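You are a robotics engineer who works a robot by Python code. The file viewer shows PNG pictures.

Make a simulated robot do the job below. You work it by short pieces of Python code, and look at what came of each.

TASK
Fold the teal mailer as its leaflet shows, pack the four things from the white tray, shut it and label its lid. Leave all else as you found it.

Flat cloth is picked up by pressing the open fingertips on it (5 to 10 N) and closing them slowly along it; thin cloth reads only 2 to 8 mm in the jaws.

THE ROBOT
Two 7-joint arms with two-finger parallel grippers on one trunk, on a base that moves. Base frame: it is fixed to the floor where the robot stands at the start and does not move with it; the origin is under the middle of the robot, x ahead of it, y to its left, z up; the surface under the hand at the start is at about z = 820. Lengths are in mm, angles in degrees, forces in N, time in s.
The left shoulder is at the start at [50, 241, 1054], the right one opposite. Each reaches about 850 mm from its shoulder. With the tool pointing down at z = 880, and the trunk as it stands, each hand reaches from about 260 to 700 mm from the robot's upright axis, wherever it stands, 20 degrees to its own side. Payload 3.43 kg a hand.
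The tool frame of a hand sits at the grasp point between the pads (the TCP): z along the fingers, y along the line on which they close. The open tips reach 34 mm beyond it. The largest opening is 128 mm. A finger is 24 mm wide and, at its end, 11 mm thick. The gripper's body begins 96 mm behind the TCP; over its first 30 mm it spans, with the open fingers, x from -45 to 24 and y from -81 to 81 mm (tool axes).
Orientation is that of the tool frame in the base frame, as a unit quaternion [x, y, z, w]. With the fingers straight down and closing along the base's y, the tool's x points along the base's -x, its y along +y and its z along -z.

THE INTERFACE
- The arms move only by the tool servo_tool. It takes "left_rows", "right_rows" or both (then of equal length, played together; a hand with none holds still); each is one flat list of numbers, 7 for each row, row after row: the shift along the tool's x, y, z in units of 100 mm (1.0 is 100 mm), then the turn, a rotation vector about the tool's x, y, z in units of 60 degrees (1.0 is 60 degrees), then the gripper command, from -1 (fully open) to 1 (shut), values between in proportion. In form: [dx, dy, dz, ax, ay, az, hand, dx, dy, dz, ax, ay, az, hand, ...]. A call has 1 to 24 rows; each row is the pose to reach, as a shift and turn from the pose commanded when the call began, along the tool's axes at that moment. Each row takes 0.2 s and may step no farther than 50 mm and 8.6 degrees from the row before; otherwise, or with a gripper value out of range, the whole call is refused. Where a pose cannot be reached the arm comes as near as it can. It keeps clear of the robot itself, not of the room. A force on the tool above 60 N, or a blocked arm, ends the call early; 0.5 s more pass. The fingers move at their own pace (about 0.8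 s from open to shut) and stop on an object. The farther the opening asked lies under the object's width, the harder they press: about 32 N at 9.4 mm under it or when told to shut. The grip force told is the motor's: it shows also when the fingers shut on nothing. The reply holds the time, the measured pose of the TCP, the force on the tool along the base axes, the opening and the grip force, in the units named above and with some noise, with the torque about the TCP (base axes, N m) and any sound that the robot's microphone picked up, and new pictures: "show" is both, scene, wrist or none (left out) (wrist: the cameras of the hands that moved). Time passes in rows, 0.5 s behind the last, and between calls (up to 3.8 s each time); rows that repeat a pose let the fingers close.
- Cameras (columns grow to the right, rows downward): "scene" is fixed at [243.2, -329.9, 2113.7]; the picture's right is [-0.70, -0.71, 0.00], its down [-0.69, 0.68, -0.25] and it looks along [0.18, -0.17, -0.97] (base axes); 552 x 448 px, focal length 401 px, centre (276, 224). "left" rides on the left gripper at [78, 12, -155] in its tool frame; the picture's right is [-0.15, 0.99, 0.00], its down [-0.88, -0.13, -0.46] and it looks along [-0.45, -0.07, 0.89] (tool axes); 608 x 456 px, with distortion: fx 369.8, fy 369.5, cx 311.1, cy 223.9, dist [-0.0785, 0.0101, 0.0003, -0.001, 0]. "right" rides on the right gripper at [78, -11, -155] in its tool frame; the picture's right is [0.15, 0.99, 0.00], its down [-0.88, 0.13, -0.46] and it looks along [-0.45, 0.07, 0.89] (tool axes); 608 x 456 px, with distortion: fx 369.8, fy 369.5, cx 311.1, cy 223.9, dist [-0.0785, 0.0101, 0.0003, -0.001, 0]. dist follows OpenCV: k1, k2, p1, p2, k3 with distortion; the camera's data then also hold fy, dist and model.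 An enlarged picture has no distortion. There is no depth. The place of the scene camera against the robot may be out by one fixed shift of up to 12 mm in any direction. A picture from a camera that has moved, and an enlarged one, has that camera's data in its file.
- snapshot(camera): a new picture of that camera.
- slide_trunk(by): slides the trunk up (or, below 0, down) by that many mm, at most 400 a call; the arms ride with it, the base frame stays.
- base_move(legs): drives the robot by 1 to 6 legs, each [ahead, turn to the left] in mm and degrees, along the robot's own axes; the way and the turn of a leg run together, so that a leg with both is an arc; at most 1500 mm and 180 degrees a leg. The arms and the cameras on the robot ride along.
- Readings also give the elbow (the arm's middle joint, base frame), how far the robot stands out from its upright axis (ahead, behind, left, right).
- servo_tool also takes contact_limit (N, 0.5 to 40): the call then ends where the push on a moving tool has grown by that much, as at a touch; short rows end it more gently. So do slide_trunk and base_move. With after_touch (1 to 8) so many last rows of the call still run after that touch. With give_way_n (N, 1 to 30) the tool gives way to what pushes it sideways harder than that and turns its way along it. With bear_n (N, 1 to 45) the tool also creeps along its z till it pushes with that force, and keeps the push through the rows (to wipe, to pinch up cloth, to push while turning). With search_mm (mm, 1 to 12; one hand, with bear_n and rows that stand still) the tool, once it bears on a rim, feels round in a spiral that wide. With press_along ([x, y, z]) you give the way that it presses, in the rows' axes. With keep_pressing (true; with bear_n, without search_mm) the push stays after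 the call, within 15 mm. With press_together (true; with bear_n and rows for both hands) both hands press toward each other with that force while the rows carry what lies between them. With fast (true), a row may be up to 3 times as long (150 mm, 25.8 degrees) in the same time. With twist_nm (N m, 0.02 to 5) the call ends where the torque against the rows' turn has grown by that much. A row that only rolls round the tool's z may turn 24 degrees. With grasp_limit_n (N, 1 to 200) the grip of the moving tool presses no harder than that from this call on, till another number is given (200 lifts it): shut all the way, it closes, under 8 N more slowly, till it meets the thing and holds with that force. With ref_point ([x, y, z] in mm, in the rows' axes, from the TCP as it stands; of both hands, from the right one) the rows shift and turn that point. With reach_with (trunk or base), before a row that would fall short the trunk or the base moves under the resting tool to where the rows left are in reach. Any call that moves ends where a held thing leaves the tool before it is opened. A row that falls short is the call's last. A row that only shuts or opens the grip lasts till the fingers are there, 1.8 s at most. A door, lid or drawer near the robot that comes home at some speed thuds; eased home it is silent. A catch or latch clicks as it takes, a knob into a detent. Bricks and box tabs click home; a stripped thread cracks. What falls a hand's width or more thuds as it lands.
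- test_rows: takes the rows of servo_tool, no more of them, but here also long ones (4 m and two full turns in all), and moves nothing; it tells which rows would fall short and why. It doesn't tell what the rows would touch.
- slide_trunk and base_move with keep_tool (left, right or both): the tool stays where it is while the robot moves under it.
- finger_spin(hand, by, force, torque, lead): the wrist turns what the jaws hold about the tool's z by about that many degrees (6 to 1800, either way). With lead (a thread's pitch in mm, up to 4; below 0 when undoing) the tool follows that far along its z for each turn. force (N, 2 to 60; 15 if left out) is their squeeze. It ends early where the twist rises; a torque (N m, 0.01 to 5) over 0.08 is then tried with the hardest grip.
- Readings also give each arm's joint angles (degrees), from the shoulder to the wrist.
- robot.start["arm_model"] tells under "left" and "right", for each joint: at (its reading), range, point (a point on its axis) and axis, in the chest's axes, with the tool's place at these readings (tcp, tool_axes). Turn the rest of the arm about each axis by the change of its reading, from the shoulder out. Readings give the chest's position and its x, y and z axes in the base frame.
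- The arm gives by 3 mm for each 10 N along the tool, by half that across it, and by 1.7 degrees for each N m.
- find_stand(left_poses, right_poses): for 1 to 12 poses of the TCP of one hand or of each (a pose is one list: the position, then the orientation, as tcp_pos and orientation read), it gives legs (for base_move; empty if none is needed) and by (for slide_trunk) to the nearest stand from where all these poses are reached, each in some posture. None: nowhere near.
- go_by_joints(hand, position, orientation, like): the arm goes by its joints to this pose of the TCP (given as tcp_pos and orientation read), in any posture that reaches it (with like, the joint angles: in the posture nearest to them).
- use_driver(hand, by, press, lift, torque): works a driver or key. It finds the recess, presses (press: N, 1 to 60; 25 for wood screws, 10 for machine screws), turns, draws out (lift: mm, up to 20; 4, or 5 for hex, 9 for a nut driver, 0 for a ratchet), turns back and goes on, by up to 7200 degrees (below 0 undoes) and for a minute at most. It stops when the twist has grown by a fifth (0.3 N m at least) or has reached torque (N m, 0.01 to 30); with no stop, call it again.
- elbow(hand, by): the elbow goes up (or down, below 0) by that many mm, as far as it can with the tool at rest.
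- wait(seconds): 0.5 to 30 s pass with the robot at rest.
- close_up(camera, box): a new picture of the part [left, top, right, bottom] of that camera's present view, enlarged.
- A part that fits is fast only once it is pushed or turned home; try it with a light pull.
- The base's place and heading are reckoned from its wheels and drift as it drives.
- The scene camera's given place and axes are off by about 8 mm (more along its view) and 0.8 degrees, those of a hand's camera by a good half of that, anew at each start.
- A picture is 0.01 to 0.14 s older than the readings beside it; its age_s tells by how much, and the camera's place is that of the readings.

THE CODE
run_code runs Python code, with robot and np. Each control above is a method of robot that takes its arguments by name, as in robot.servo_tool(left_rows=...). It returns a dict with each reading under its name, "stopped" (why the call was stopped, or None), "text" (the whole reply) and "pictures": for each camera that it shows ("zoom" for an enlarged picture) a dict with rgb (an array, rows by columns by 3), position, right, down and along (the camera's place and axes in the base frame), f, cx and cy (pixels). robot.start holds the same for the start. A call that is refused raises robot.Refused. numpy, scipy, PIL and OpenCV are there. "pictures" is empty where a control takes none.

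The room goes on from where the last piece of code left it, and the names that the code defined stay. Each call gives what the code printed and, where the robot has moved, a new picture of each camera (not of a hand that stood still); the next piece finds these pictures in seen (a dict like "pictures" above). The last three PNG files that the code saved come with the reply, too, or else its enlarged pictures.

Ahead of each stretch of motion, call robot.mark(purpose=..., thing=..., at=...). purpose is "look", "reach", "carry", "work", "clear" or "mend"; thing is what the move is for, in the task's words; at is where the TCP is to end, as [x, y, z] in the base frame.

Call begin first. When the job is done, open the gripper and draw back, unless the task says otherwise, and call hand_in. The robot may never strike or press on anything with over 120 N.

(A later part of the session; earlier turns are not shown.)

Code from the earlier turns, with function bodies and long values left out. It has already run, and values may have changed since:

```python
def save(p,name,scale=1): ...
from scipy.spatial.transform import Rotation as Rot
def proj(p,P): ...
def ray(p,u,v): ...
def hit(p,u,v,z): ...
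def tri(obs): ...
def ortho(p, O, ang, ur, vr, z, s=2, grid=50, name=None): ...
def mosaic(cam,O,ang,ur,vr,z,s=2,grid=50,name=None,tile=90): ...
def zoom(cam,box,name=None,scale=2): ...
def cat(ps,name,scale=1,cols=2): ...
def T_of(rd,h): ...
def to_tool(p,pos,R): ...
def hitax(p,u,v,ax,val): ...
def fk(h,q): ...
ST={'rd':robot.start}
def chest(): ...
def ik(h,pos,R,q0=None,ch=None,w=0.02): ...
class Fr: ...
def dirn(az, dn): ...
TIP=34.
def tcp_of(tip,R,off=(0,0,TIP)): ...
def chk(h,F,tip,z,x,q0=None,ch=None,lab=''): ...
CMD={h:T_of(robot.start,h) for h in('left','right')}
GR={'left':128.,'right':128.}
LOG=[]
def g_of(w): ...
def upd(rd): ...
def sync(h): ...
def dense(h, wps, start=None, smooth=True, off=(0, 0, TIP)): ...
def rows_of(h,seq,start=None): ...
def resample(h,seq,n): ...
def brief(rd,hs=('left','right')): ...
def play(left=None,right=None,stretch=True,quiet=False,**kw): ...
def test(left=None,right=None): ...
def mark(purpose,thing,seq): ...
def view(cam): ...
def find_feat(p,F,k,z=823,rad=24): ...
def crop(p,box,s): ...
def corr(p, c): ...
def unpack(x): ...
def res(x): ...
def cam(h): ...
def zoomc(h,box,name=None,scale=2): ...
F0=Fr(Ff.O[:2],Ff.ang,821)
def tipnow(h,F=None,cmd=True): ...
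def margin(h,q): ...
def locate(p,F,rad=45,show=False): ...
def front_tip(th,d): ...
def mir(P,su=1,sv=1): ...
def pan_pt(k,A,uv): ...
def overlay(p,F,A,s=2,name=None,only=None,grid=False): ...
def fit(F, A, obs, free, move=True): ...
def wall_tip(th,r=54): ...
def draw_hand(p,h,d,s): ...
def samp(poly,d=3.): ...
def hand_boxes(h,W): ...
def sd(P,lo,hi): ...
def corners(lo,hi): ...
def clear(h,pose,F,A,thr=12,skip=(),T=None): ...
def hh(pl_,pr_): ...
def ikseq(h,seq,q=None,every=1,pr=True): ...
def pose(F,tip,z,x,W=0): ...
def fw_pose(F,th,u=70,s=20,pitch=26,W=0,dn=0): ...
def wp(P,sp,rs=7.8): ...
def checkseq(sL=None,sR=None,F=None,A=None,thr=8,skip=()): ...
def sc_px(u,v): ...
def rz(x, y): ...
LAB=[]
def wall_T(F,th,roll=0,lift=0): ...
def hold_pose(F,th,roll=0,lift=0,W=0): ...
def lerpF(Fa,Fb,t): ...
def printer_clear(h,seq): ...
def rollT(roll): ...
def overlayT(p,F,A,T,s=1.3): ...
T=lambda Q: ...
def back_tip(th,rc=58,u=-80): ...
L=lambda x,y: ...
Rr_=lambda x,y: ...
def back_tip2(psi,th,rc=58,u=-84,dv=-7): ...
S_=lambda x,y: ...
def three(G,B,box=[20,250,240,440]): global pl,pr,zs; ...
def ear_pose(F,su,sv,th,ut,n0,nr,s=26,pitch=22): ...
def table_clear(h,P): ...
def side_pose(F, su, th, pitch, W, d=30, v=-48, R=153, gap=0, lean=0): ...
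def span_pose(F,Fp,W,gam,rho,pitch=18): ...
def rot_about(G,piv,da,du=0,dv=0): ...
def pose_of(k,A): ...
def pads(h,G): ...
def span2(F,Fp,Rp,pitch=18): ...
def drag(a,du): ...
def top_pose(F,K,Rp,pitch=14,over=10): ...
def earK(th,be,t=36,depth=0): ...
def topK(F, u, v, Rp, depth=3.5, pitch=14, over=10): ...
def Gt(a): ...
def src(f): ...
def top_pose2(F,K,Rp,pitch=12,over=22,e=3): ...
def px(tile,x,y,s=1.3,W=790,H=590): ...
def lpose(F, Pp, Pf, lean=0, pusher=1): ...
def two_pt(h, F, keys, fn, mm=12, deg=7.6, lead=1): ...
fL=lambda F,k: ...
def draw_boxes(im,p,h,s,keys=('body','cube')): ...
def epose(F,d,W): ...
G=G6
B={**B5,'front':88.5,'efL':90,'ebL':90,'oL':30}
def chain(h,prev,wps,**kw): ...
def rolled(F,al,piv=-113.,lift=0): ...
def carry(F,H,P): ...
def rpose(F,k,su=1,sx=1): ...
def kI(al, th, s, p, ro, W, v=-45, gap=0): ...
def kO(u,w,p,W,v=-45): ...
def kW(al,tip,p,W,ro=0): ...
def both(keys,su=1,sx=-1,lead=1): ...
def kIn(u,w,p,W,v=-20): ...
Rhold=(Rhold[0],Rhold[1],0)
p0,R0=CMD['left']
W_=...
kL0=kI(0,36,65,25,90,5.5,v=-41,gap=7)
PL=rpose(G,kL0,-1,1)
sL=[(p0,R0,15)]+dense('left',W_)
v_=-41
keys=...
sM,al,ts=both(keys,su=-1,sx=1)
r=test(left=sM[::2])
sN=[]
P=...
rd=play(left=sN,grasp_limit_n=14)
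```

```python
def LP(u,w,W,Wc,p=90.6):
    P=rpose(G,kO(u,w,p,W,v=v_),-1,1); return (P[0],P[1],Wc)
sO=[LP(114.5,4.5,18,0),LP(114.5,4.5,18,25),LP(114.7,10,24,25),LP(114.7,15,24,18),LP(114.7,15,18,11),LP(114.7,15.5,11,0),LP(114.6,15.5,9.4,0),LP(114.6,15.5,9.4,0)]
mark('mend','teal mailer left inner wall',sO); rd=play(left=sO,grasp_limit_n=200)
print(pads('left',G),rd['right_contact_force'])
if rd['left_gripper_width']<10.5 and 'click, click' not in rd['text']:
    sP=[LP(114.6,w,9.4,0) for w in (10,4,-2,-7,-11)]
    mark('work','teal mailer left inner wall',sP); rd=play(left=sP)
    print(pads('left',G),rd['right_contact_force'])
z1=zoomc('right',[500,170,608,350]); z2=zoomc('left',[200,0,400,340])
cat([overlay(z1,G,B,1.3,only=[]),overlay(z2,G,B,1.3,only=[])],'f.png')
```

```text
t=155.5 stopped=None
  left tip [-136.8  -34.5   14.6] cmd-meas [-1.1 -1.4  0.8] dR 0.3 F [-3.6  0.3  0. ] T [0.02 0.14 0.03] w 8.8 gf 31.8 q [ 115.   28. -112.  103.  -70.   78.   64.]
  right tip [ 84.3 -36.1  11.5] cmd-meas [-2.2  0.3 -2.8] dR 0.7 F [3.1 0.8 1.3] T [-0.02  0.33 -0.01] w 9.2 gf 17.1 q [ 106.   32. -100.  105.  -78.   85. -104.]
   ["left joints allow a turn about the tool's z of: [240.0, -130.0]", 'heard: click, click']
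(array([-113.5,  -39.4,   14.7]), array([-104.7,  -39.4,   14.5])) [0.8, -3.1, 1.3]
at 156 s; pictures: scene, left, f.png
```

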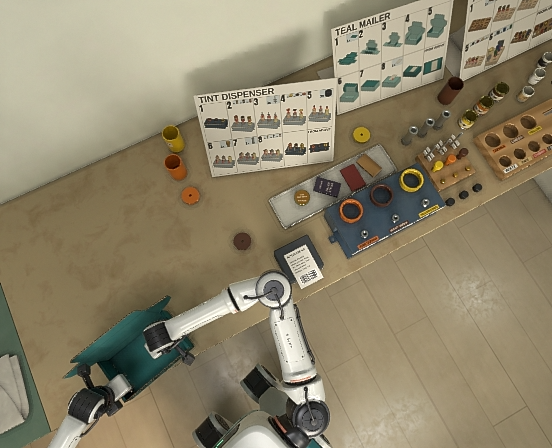

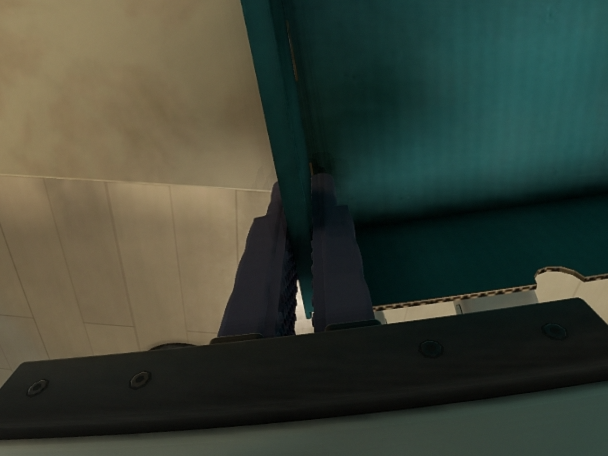

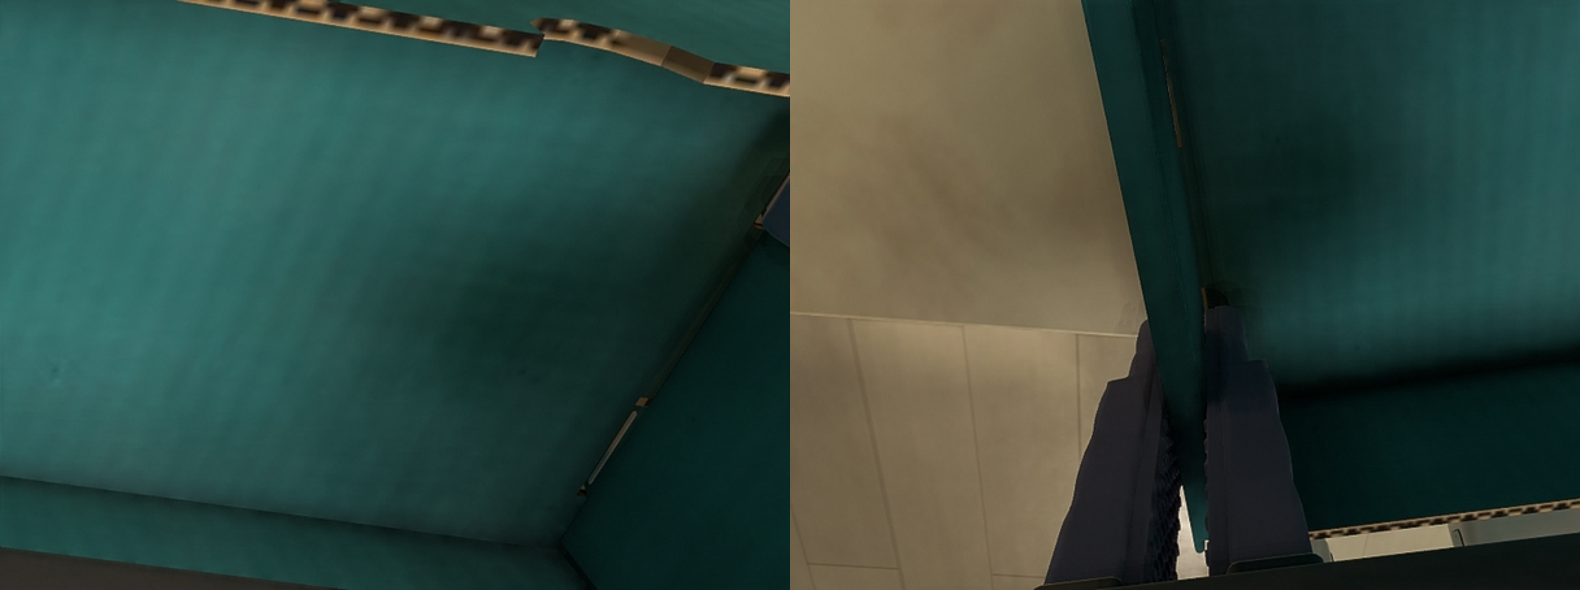

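```python
z1=zoomc('left',[275,275,345,335]); z2=zoomc('right',[560,285,608,335])
def bright(z,g=2.2): 
    return {**z,'rgb':np.clip(np.asarray(z['rgb']).astype(float)*g,0,255).astype(np.uint8)}
z3=zoomc('scene',[335,55,450,110]); z4=zoomc('scene',[330,0,450,70])
cat([overlay(bright(z1),G,B,1.3,only=[]),overlay(bright(z2),G,B,1.3,only=[]),overlay(z3,G,B,1.3,only=[]),overlay(z4,G,B,1.3,only=[])],'f.png')
z5=zoomc('scene',[262,135,405,235]); z6=zoomc('scene',[255,215,345,305])
cat([overlay(z5,G,B,1.5,only=[]),overlay(z6,G,B,1.5,only=[])],'g.png')
```

```text
at 156 s; pictures: f.png, g.png
```

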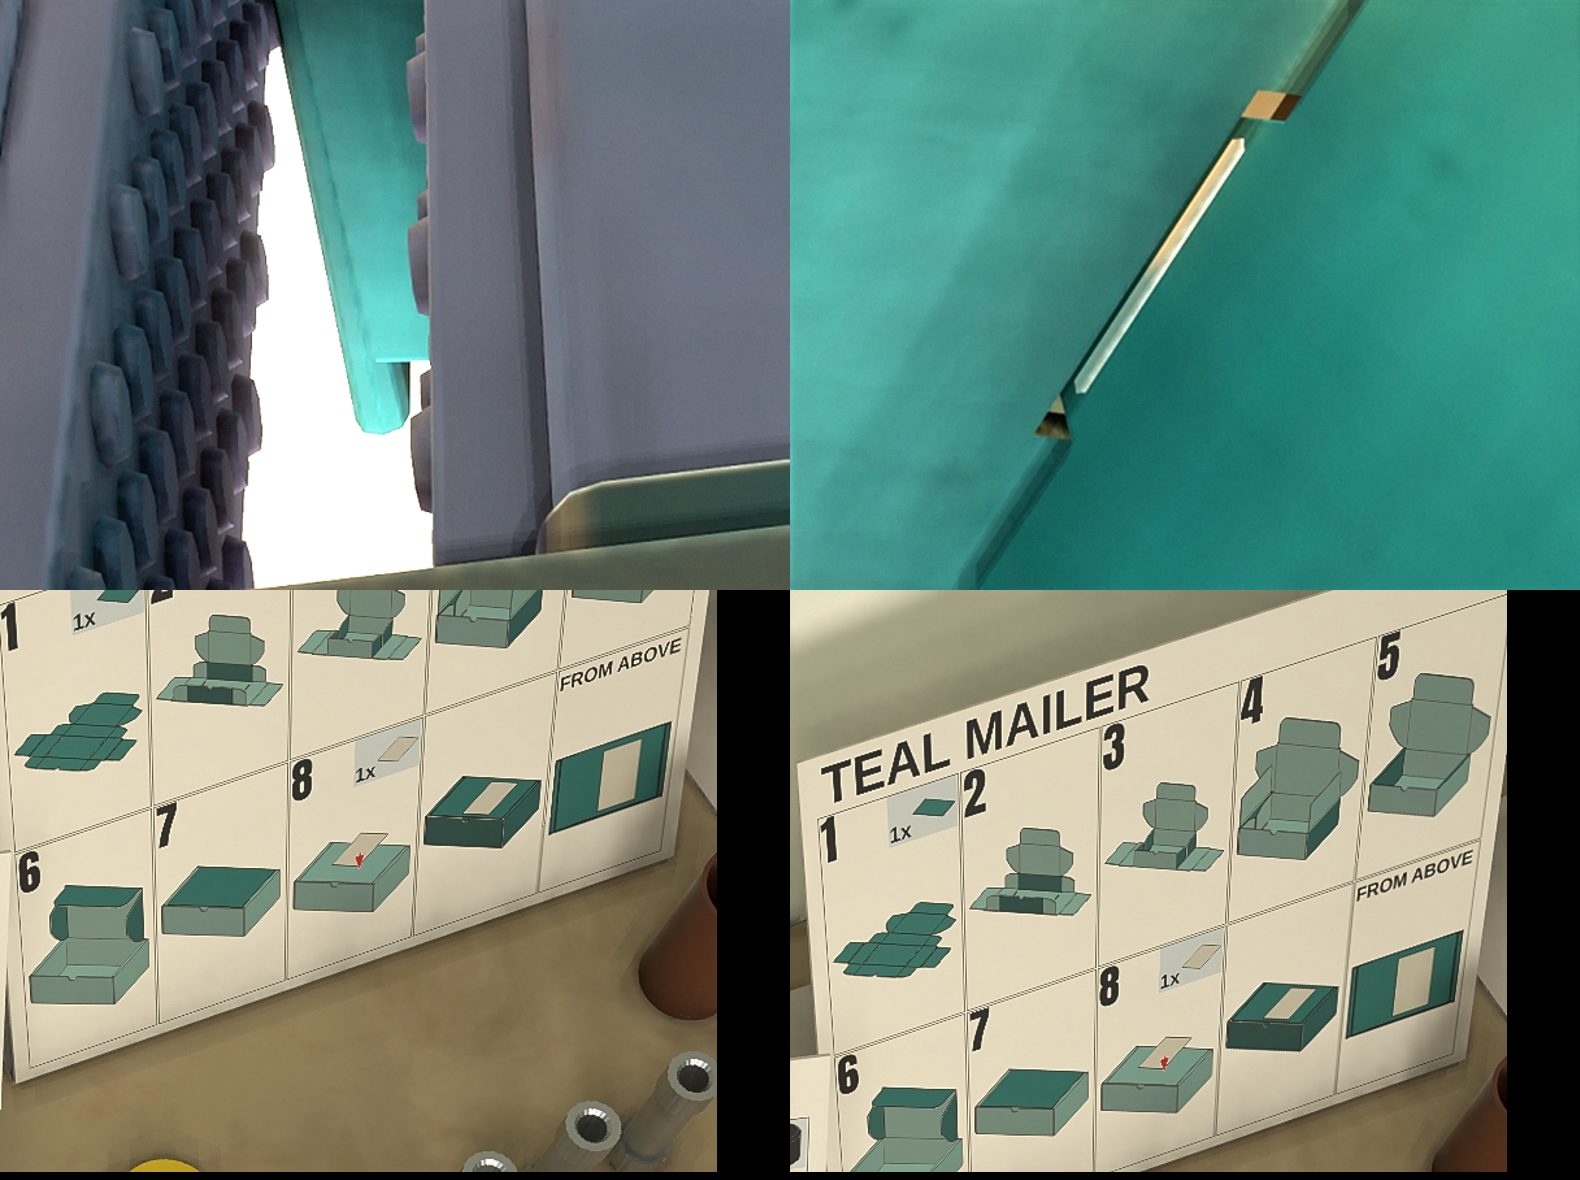

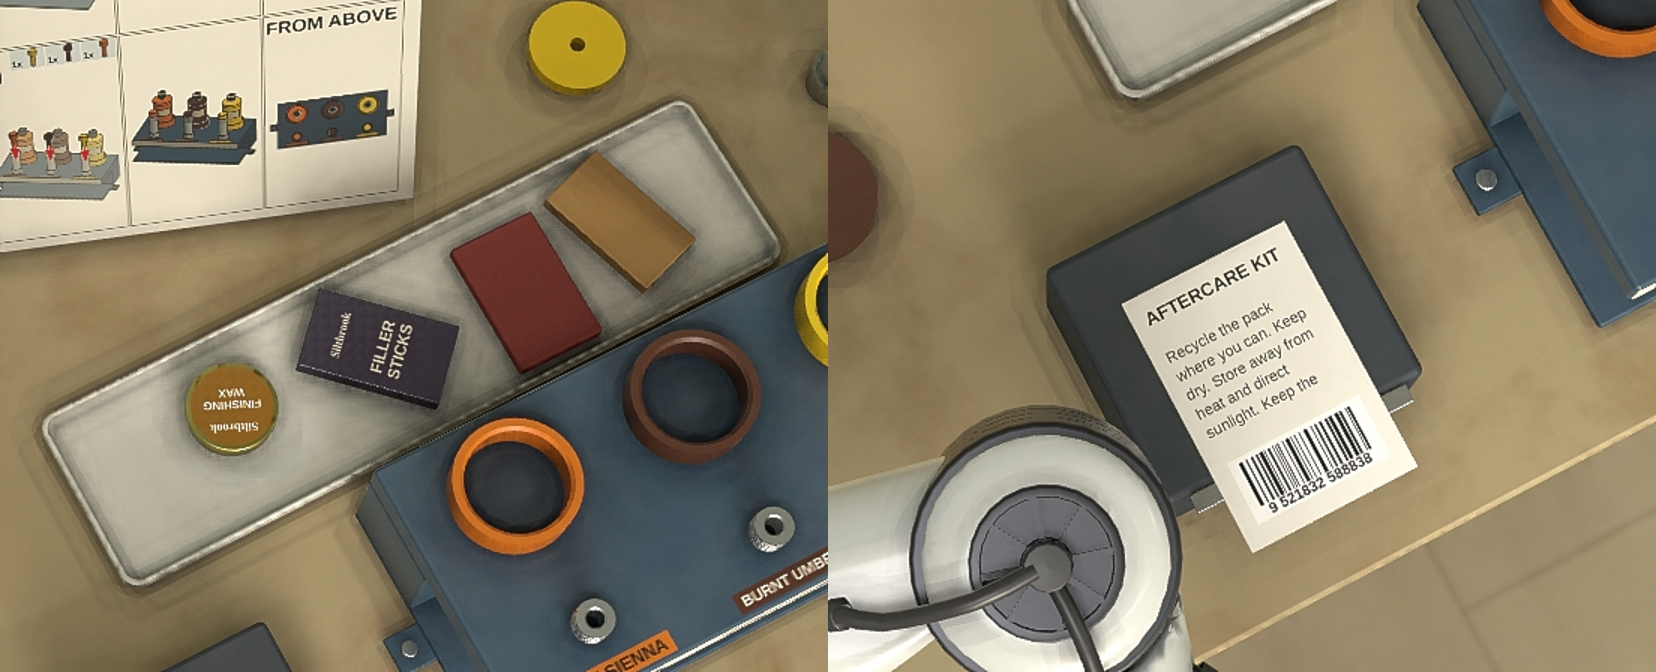

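```python
sc=cam('scene')
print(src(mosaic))
im=ortho(sc,F0.O[:2],F0.ang,[-300,1000],[-250,480],821,s=1.2,grid=100,name='f.png')
im=ortho(sc,F0.O[:2],F0.ang,[-700,1300],[-1300,200],0,s=0.6,grid=100,name='g.png')
print(F0.inv(np.array([-3.1,2,0])),F0.inv(sc['position']),F0.inv(G.O),G.ang)
```

```text
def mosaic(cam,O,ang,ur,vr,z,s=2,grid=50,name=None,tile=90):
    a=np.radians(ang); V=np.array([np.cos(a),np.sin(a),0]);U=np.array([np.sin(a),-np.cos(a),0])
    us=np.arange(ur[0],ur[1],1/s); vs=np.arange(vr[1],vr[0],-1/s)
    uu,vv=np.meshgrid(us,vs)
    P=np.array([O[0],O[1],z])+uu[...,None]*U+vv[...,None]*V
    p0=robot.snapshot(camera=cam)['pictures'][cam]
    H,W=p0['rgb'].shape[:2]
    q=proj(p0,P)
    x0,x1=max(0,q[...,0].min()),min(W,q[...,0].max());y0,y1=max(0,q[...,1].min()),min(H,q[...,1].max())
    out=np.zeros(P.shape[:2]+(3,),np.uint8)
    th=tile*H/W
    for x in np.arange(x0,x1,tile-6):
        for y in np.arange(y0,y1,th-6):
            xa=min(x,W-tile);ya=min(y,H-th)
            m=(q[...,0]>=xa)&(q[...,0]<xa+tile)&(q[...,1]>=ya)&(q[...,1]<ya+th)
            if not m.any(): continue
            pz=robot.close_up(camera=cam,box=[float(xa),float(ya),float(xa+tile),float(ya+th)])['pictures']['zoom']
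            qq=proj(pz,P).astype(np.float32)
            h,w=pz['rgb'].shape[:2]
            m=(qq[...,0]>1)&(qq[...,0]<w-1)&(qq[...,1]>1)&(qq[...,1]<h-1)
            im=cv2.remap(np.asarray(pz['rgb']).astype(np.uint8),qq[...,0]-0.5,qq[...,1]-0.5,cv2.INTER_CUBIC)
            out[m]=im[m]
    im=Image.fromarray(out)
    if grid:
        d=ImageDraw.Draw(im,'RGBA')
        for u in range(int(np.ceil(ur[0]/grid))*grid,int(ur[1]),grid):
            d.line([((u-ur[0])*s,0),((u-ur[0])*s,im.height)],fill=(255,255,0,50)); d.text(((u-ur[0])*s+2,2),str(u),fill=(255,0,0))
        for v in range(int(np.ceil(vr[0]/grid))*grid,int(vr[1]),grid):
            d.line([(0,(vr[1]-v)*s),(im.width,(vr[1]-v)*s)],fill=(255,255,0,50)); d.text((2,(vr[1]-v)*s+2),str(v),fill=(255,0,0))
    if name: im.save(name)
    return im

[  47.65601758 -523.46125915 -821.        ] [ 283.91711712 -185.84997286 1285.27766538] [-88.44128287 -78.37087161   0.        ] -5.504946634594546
at 156 s; pictures: f.png, g.png
```

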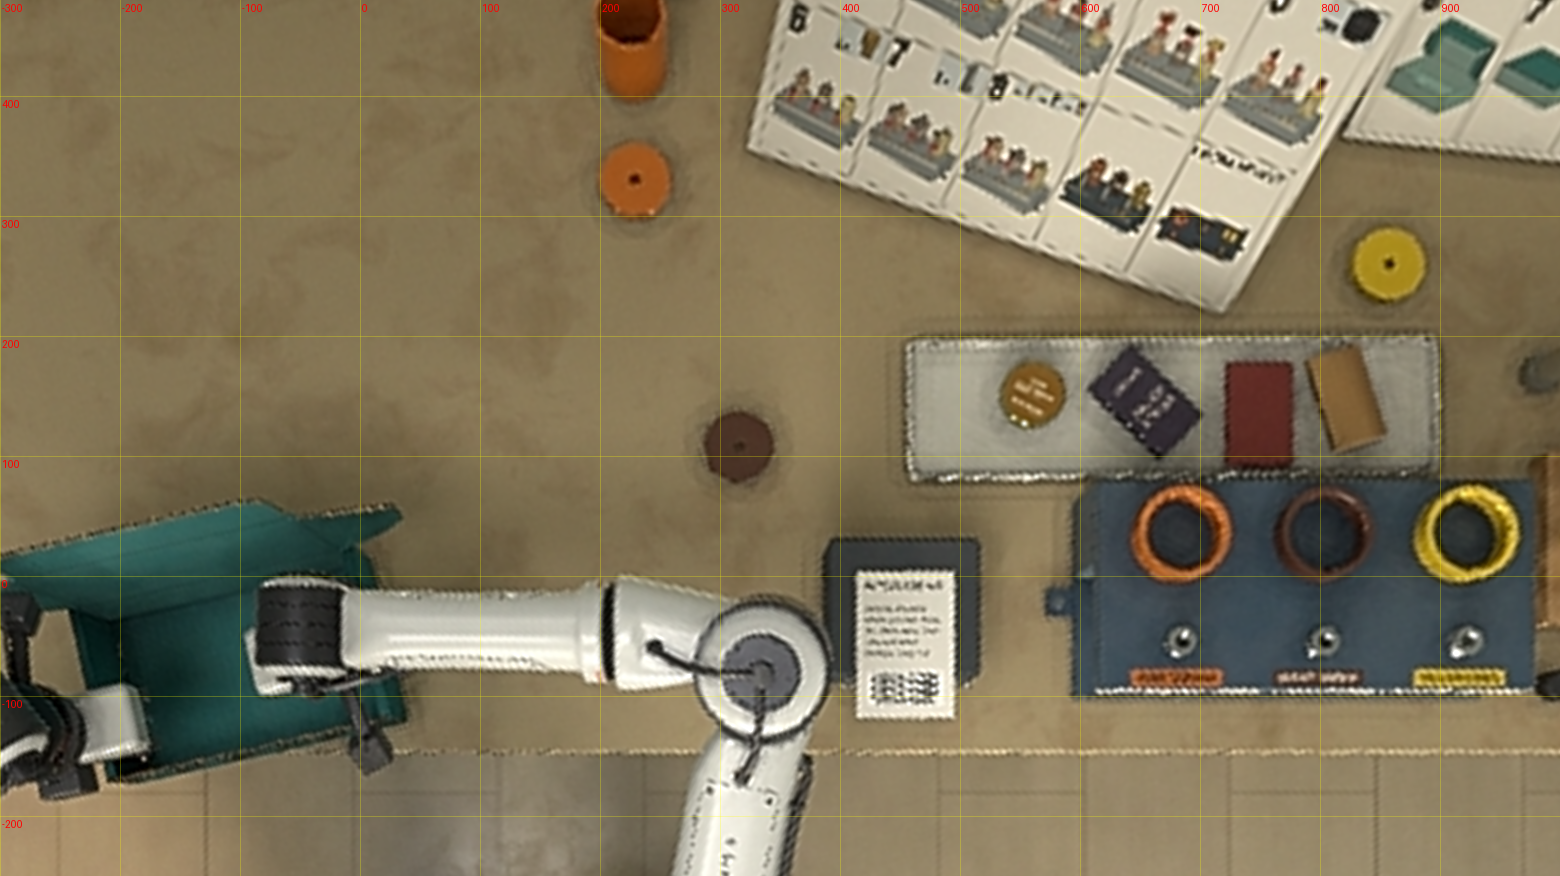

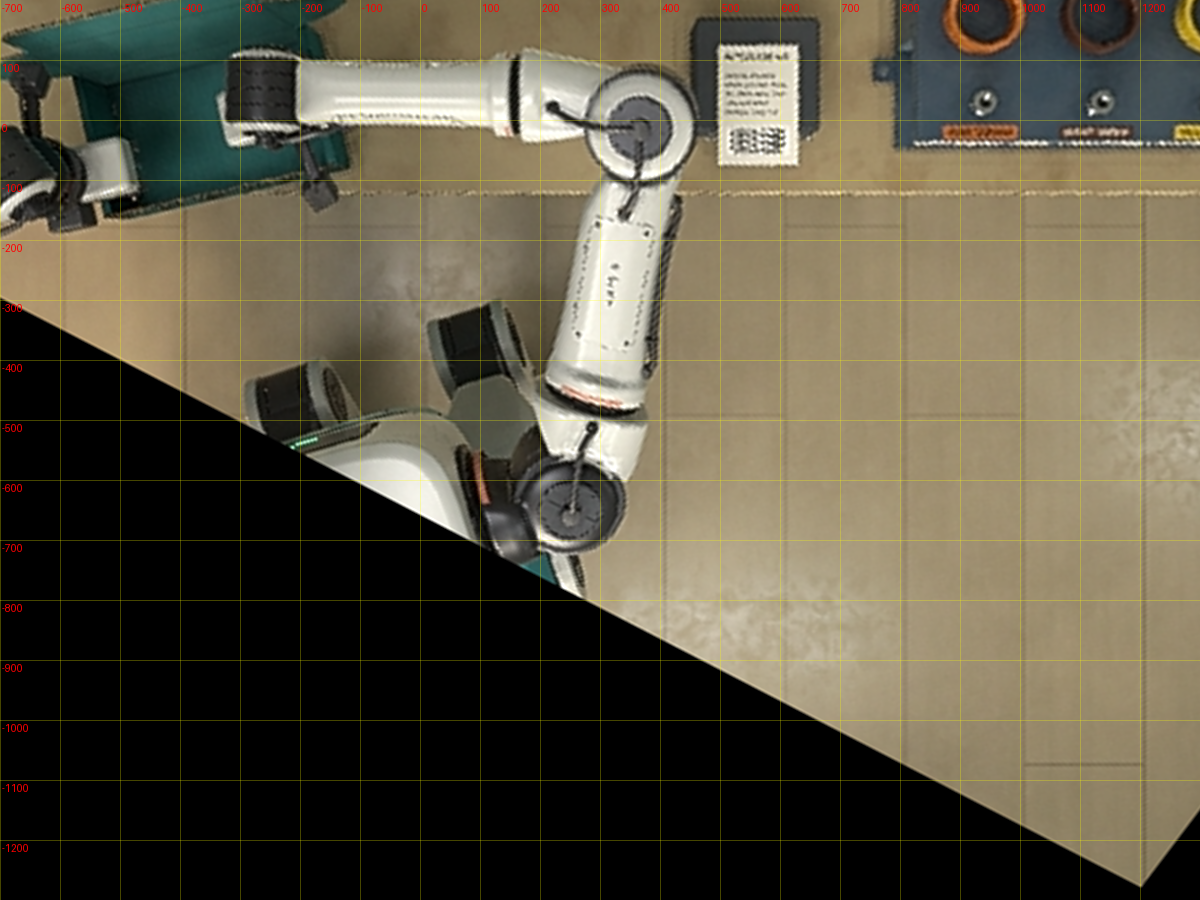

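```python
def moved(P,d): return (P[0]+np.array(d,float),P[1],P[2] if len(P)>2 else 0)
sL=[moved((*CMD['left'],0),(0,0,dz)) for dz in (15,40)]; sR=[moved((*CMD['right'],0),(0,0,dz+2)) for dz in (15,40)]
mark('carry','teal mailer',sR); rd=play(left=sL,right=sR)
def drive(legs,**kw):
    old={h:T_of(ST['rd'],h) for h in CMD}; b0=np.array(ST['rd']['robot x, y, heading'])
    rd=robot.base_move(legs=legs,**kw); upd(rd); LOG.append(rd); b1=np.array(rd['robot x, y, heading'])
    D=Rot.from_rotvec([0,0,np.radians(b1[2]-b0[2])]); tf=lambda p:D.apply(np.array(p)-[b0[0],b0[1],0])+[b1[0],b1[1],0]
    for h in CMD: CMD[h]=(tf(CMD[h][0]),D*CMD[h][1])
    brief(rd); print(b0,b1,F0.inv(np.array([b1[0],b1[1],0])).round(0)); return rd,tf,b1[2]-b0[2]
S_t=F0.P(365,-510,0); print(S_t)
robot.mark(purpose='carry',thing='teal mailer',at=[float(x) for x in np.round(CMD['right'][0]+[S_t[0]+3,S_t[1]-2,0],1)])
rd,tf,da=drive([[0,74.5],[-317,0],[0,-74.5]])
G=Fr(tf(G.O)[:2],G.ang+da,821)
Gup=Fr(G.O[:2],G.ang,861)
three(Gup,B,box=[90,210,310,400])
```

```text
t=156.4 stopped=None
  left tip [-136.5  -34.9   54.9] cmd-meas [-1.3 -1.   0.5] dR 0.3 F [-3.7  1.  -1.6] T [-0.01  0.1   0.07] w 8.8 gf 31.5 q [ 118.   28. -109.  102.  -67.   82.   62.]
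  right tip [ 83.9 -34.2  52.4] cmd-meas [-1.7 -1.6 -1.7] dR 0.7 F [ 3.7 -0.5  1.3] T [-0.04  0.24  0.06] w 9.2 gf 17.2 q [ 109.   32.  -97.  103.  -74.   90. -105.]
   ["left joints allow a turn about the tool's z of: [240.0, -130.0]", "right joints allow a turn about the tool's z of: [300.0, -70.0]"]
[ -88.03860446 -304.06182732  821.        ]
t=165.0 stopped=None
  left tip [ 177.  -110.7   53.8] cmd-meas [ 1.2 -0.7  1.6] dR 0.3 F [-3.6  0.9 -1.6] T [0.   0.07 0.09] w 8.8 gf 32.1 q [ 118.   28. -108.  102.  -67.   82.   62.]
  right tip [ 398.9 -114.    52.4] cmd-meas [-0.6  3.4 -1.7] dR 0.5 F [ 4.2 -0.9  0.4] T [-0.04  0.25  0.08] w 9.2 gf 17.0 q [ 109.   32.  -97.  103.  -74.   90. -105.]
[-3.1  2.  -0.2] [ -78.2 -315.6   -0. ] [ 373. -497. -821.]
at 165 s; pictures: scene, right, left, f.png
```

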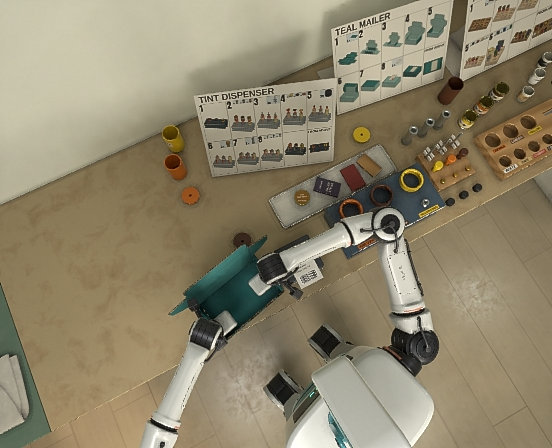

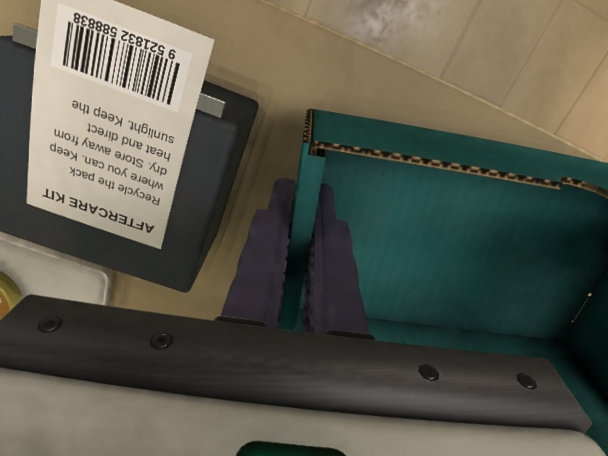

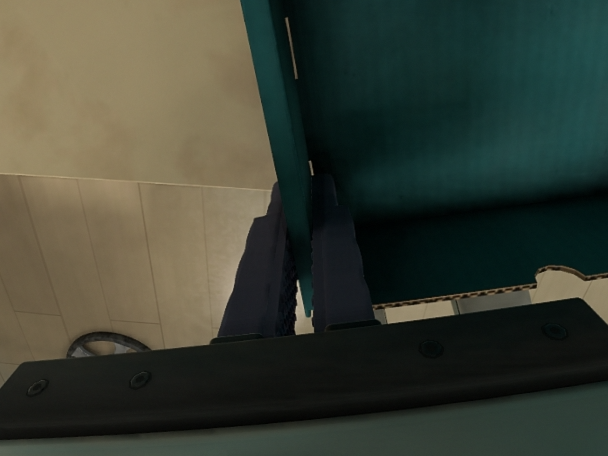

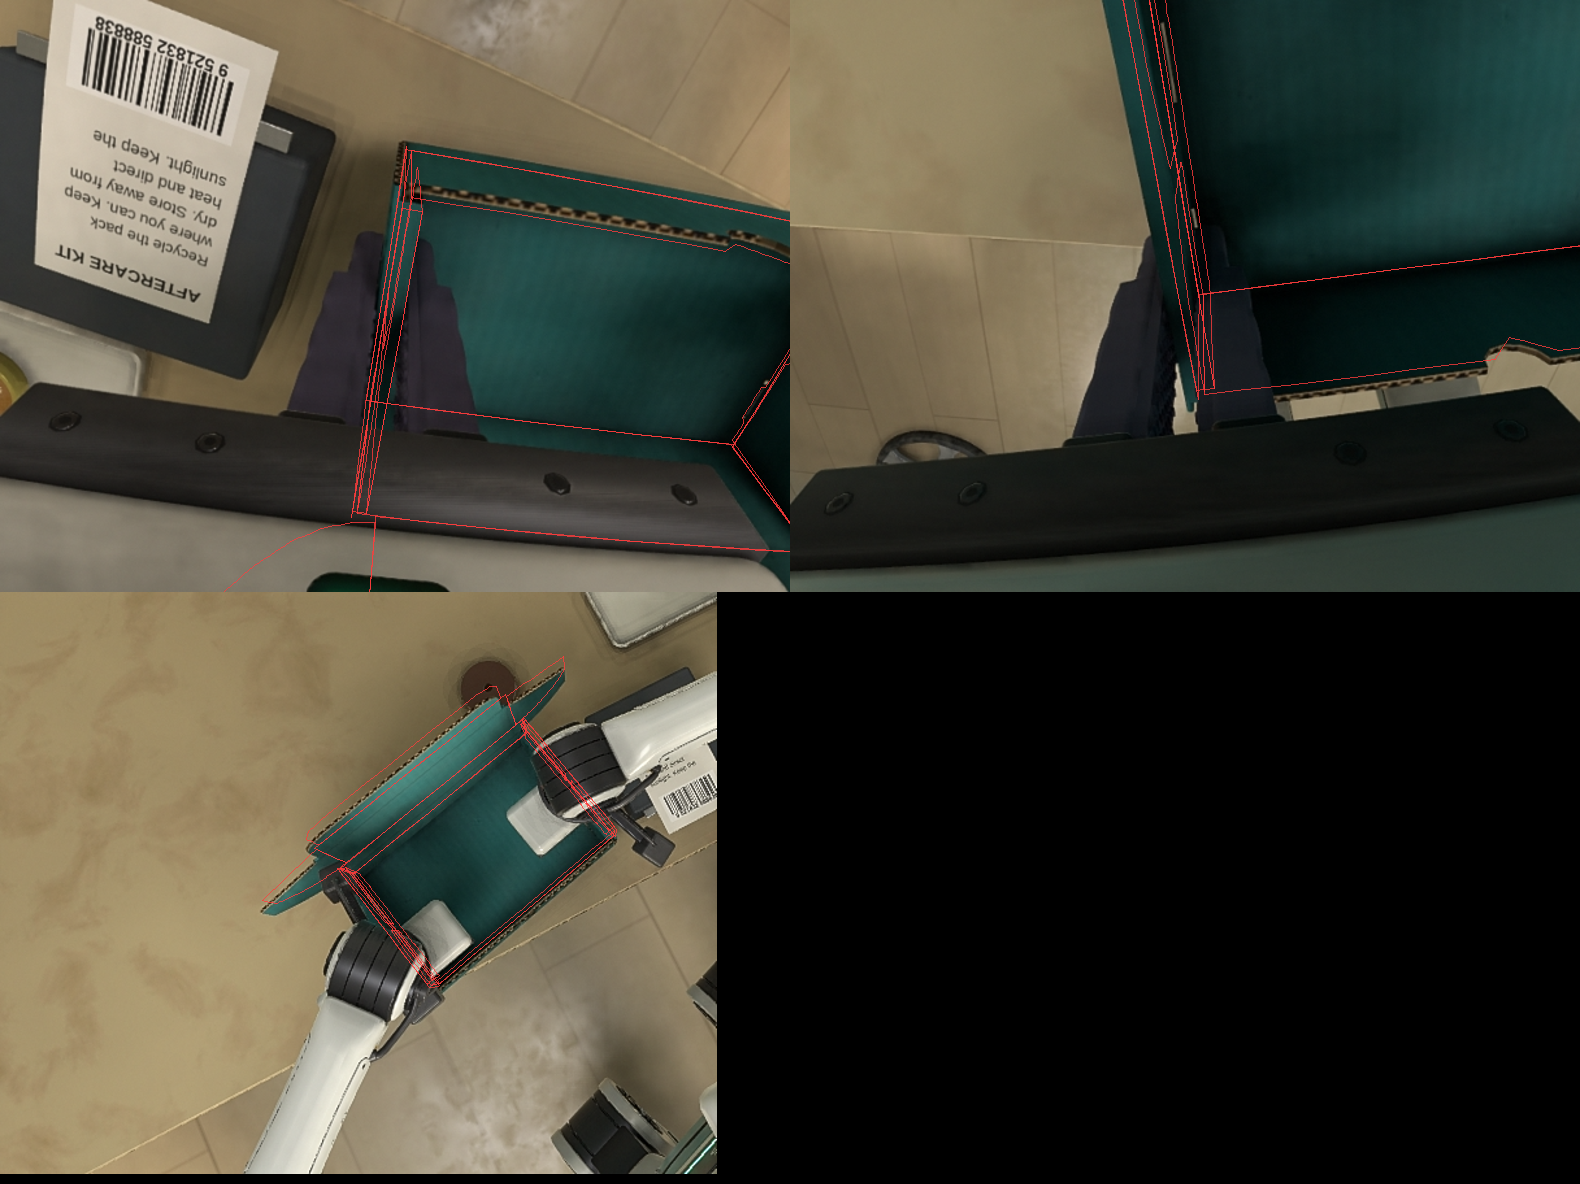

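```python
LABPIC=cam('right'); LABZ=zoomc('right',[0,0,300,300]); LABZ2=zoomc('right',[0,0,260,130])
cat([overlay(LABZ,G,B,1.5,only=[]),overlay(LABZ2,G,B,1.3,only=[])],'f.png')
ZI=[zoomc('scene',b) for b in ([285,170,345,215],[335,148,395,197])]
cat([overlay(z,G,B,1.45,only=[]) for z in ZI],'g.png')
print([z['rgb'].shape for z in ZI+[LABZ,LABZ2]])
```

```text
[(448, 552, 3), (448, 552, 3), (454, 608, 3), (454, 608, 3)]
at 165 s; pictures: f.png, g.png
```

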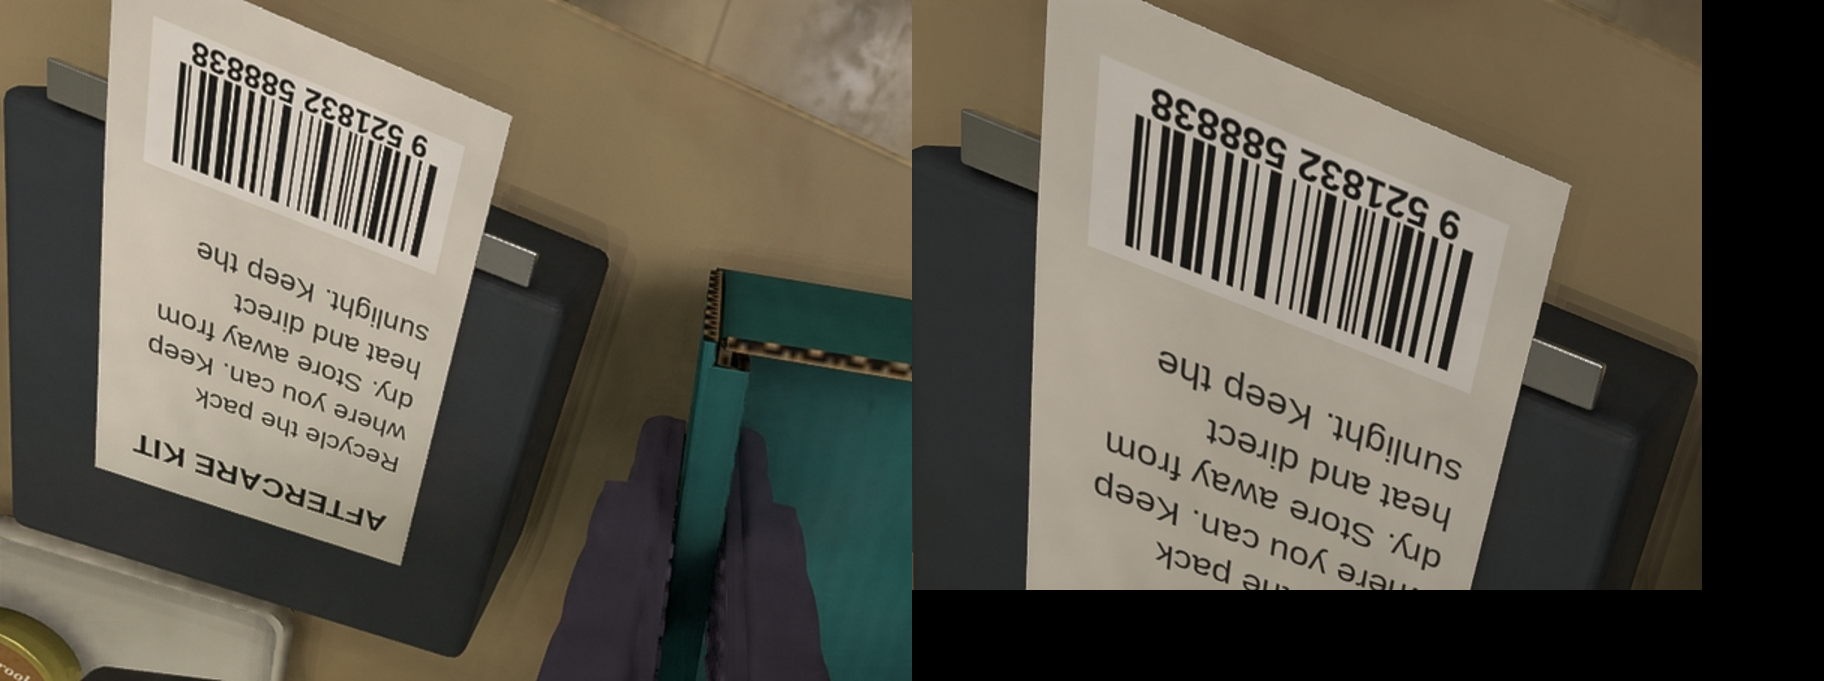

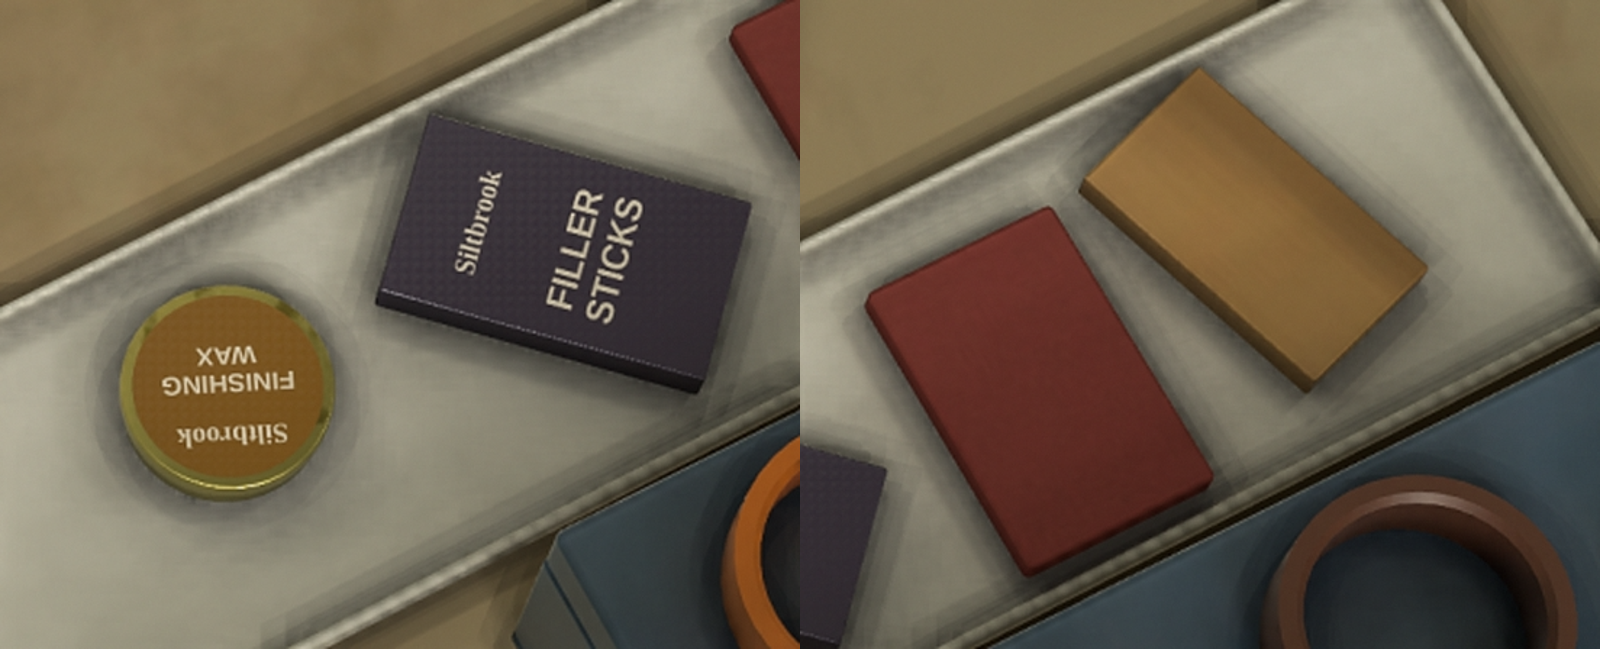

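```python
def zi(x,y): t=int(x>=800); return ZI[t],(x-800*t)/1.45,y/1.45
def height(top,bot,z0=823.5):
    b=hit(*zi(*bot),z0); p,u,v=zi(*top); hs=np.linspace(0,150,1501); return hs[np.argmin([np.linalg.norm(proj(p,b+[0,0,h])-[u,v]) for h in hs])]
print('filler',height((703,379),(698,394)),height((381,290),(376,305)),'tin',height((212,488),(207,501)),'pad',height((1033,566),(1027,578)),height((869,293),(864,305)),'block',height((1311,381),(1306,393)),height((1084,180),(1079,191)),'disp',height((560,535),(512,637),821))
def rect(cs,h):
    P=np.array([F0.inv(hit(*zi(*c),823.5+h)) for c in cs]); d=np.roll(P,-1,0)-P
    print(P.mean(0).round(1),np.linalg.norm(d,axis=1).round(1),np.degrees(np.arctan2(d[:,0],d[:,1])).round(1)); return P
rect([(431,113),(751,203),(703,379),(381,290)],16);rect([(1049,206),(1215,478),(1033,567),(869,293)],14);rect([(1201,68),(1428,268),(1311,381),(1084,180)],13)
print([F0.inv(hit(*zi(*c),840)).round(1) for c in [(228,387),(121,387),(335,387)]])
print(F0.inv(hit(*zi(560,535),821+110)),F0.inv(hit(*zi(512,637),821)))
z6s=z6
for a,b in [((512,117),(1253,552)),((401,565),(1122,302)),((95,466),(1285,222))]:
    X,e=tri([(LABZ,a[0]/1.5,a[1]/1.5),(z6s,(b[0]-828)/1.5,b[1]/1.5)]); print(F0.inv(X).round(1),e)
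print(LAB)
```

```text
filler 11.3 11.600000000000001 tin 11.3 pad 9.0 8.200000000000001 block 7.6000000000000005 7.0 disp 89.10000000000001
[650.4 141.8  18.5] [83.5 48.6 83.1 49.2] [ 134.  -136.1  -46.4   43.5]
[744.3 132.6  16.5] [83.5 53.  83.4 53. ] [ 1.799e+02 -8.950e+01 -1.000e-01  9.040e+01]
[815.9 145.9  15.5] [78.2 44.4 78.  44.7] [ 162.5 -106.8  -17.7   72.9]
[array([557.1, 147.7,  19. ]), array([533.4, 159.9,  19. ]), array([580.8, 135.5,  19. ])]
[588.36692845  57.320972   110.        ] [593.24088797  62.3222243    0.        ]
[ 400.4 -122.4  131.7] [1.6, 1.6]
[408.6  -8.8  84.4] [2.6, 2.6]
[480.9 -10.3  87. ] [0.9, 0.9]
[array([ 268.64109284, -463.71286217,  894.99225027]), array([ 376.91921266, -498.47165144,  896.56803088])]
at 165 s; pictures: none, as the robot has not moved
```

```python
bx,by,bh=ST['rd']['robot x, y, heading']
Gt=Fr([bx+535,by+50],0,821); print(F0.inv(Gt.O).round(0),F0.inv(Gt.P(113,70,0)).round(0),F0.inv(Gt.P(-113,-70,0)).round(0),F0.inv(Gt.P(113,-70,0)).round(0))
def frz(F,z): return Fr(F.O[:2],F.ang,z)
Lc=(*CMD['left'],0);Rc_=(*CMD['right'],0)
path=[(0.12,861),(0.35,861),(0.62,858),(0.85,848),(0.97,835),(1,825),(1,820.5)]
sL=[carry(Gup,frz(lerpF(G,Gt,t),z),Lc) for t,z in path]; sR=[carry(Gup,frz(lerpF(G,Gt,t),z),Rc_) for t,z in path]
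sL.append((*sL[-1][:2],24)); sR.append((*sR[-1][:2],24))
def down(F,tip,az,W,lean=0):
    # fingers down, camera toward azimuth az (from +v toward +u); lean tips the hand toward its camera side
    x=dirn(az,0); l=np.radians(lean); return pose(F,tip,np.array([0,0,-1.])*np.cos(l)-x*np.sin(l),x,W)
ITEM={'filler':dict(c=(650.4,141.8),az=133.8,w=49,h=13),'pad':dict(c=(744.3,132.6),az=180,w=53,h=11),'block':dict(c=(815.9,145.9),az=162.4,w=44.5,h=9),'tin':dict(c=(557.1,147.7),az=162,w=53,h=15)}
it=ITEM['filler']; Ppre=down(F0,(*it['c'],115),it['az'],70)
tl=Gt.inv(sL[-1][0]+sL[-1][1].apply([0,0,TIP])); tr=Gt.inv(sR[-1][0]+sR[-1][1].apply([0,0,TIP])); print(tl,tr)
sR2=chain('right',sR,[(Gt.P(tr+[0,0,62]),sR[-1][1],24,30),(Gt.P(tr+[25,0,110]),sR[-1][1],30,35),(Gt.P(300,-15,140),down(Gt,(0,0,0),168,0)[1],50,45),wp(Ppre,42)])
Lpark=down(Gt,(-205,40,225),90,30)
sL2=chain('left',sL,[(Gt.P(tl+[0,-2,62]),sL[-1][1],24,30),(Gt.P(tl+[-22,-8,112]),sL[-1][1],24,35),(Gt.P(-190,-35,190),down(Gt,(0,0,0),35,0)[1],28,35),wp(Lpark,30)])
Bc={**B,'lid':1.4}
ikseq('left',sL+sL2);ikseq('right',sR+sR2);print(len(sL2),len(sR2))
for h,S in(('left',sL2),('right',sR2)):
    for i,s in enumerate(S):
        c=clear(h,s,Gt,Bc,14)
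        if c: print(h,i,c[:3])
q=ikseq('right',sR+sR2,pr=False)
for k,it in ITEM.items():
    for w in (120,5):
        P=down(F0,(*it['c'],w),it['az'],70); qq,e,_=ik('right',P[0],P[1],q); print(k,w,qq.round(0),round(e,1))
for u in (-52,52):
    P=down(Gt,(u,-5,5),180,60); print(ik('right',P[0],P[1],q)[:2],clear('right',P,Gt,Bc,25),hh(Lpark,down(Gt,(u,-5,120),180,60)))
```

```text
[161.  -3.   0.] [247.  98.   0.] [  75. -105.    0.] [290. -35.   0.]
[-109.9002577   -41.           14.95078261] [109.19983246 -20.          10.23839676]
left n 24 worst err 0.0 min margin 3 end [ 120.   21. -100.   40.  -72.  112.  -70.] elbow [ 231.   18. 1199.] wrist [ 497.  -61. 1316.]
right n 22 worst err 97.2 min margin 2 end [ 104.   61.  -84.   88.  -90.  107. -170.] elbow [ 134. -817. 1097.] wrist [ 393. -701. 1195.]
16 14
left 0 [(7.1, 'tip+', 'iL'), (7.2, 'cam', 'tuck'), (7.4, 'tip+', 'sL')]
left 1 [(7.1, 'tip+', 'iL'), (7.1, 'tip+', 'sL'), (8.5, 'cam', 'tuck')]
right 0 [(7.5, 'tip-', 'oR'), (7.5, 'tip-', 'sR'), (7.8, 'tip+', 'iR')]
right 1 [(7.7, 'tip-', 'oR'), (7.7, 'tip-', 'sR'), (7.8, 'tip+', 'iR')]
filler 120 [ 104.   61.  -83.   88.  -90.  108. -170.] 97.6
filler 5 [ 110.   63. -111.   92.  -90.   86. -170.] 87.4
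pad 120 [ 107.   62.  -85.   57.  -94.  111. -167.] 0.0
pad 5 [  94.   68.  -88.   66.  -91.   96. -164.] 0.0
block 120 [ 123.   71. -108.   73.  -90.  103. -170.] 86.5
block 5 [ 115.   74. -116.   76.  -90.   87. -170.] 75.2
tin 120 [ 104.   44.  -84.   61.  -89.  109. -162.] 0.0
tin 5 [  93.   49.  -86.   69.  -90.   96. -160.] 0.0
(array([  93.32521722,  -16.78470536,  -85.67305098,   37.80392949,
        -90.71083798,   94.55281915, -125.23410746]), np.float64(0.02426828169525806)) [(2.3, 'tip+', 'floor'), (2.3, 'tip-', 'floor'), (5.0, 'tip+', 'table'), (5.0, 'tip-', 'table'), (6.0, 'fin+', 'iL'), (6.0, 'fin+', 'sL'), (9.8, 'fin+', 'ebL'), (9.8, 'fin+', 'efL'), (12.0, 'fin+', 'oL'), (12.0, 'tip+', 'iL'), (15.8, 'tip+', 'ebL'), (15.8, 'tip+', 'efL'), (18.0, 'tip+', 'oL'), (24.1, 'cube', 'lid')] (18, 'cam', 'wrist')
(array([  92.42031437,    5.48538458,  -85.58484593,   64.75119173,
        -89.80472531,   95.20764532, -120.54716358]), np.float64(0.007990080483253139)) [(2.3, 'tip+', 'floor'), (2.3, 'tip-', 'floor'), (5.0, 'tip+', 'table'), (5.0, 'tip-', 'table'), (6.0, 'fin-', 'iR'), (6.0, 'fin-', 'sR'), (9.8, 'fin-', 'ebR'), (9.8, 'fin-', 'efR'), (12.0, 'fin-', 'oR'), (12.0, 'tip-', 'iR'), (15.8, 'tip-', 'ebR'), (15.8, 'tip-', 'efR'), (18.0, 'tip-', 'oR'), (24.1, 'cube', 'lid')] (122, 'cam', 'wrist')
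at 165 s; pictures: none, as the robot has not moved
```

```python
mark('carry','teal mailer',sR); rd=play(left=sL,right=sR)
if not rd['stopped']:
    robot.mark(purpose='clear',thing='teal mailer',at=[float(x) for x in np.round(CMD['right'][0]+[0,0,80],1)])
    z0={h:np.array(ST['rd'][h+'_tcp_pos']) for h in CMD}
    rd=robot.slide_trunk(by=80); upd(rd); LOG.append(rd)
    for h in CMD: print(np.array(rd[h+'_tcp_pos'])-z0[h]); CMD[h]=(CMD[h][0]+[0,0,80],CMD[h][1])
    brief(rd)
G=Gt; ST['F']=G; B['lid']=1.4
three(G,B,box=[90,210,310,400])
```

```text
t=167.3 stopped=None
  left tip [127.8 -53.9  16.1] cmd-meas [-2.1  1.7 -1.2] dR 0.1 F [0.1 0.2 0.3] T [ 0.    0.03 -0.01] w 23.7 gf 0.0 q [ 112.   31. -112.   92.  -71.   81.   55.]
  right tip [344.3 -33.7  14. ] cmd-meas [ 0.4  2.6 -3.8] dR 0.3 F [-0.4 -0.3  0.4] T [0.   0.02 0.02] w 24.0 gf 0.0 q [ 102.   16.  -98.   78.  -79.   88. -119.]
   ["left joints allow a turn about the tool's z of: [230.0, -130.0]", "right joints allow a turn about the tool's z of: [310.0, -50.0]"]
[ 1.   0.9 78. ]
[ 0.  -0.7 79.7]
t=168.8 stopped=None
  left tip [126.9 -53.   94.1] cmd-meas [-1.2  0.7  0.8] dR 0.1 F [ 0.3 -0.3 -0.5] T [-0.01  0.   -0.02] w 23.7 gf 0.1 q [ 113.   31. -113.   92.  -71.   80.   55.]
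  right tip [345.  -33.7  93.7] cmd-meas [-0.3  2.6 -3.5] dR 0.2 F [0.7 0.4 0.8] T [-0.01 -0.02  0.  ] w 24.0 gf 0.1 q [ 102.   16.  -99.   78.  -78.   87. -119.]
at 169 s; pictures: scene, right, left, f.png
```

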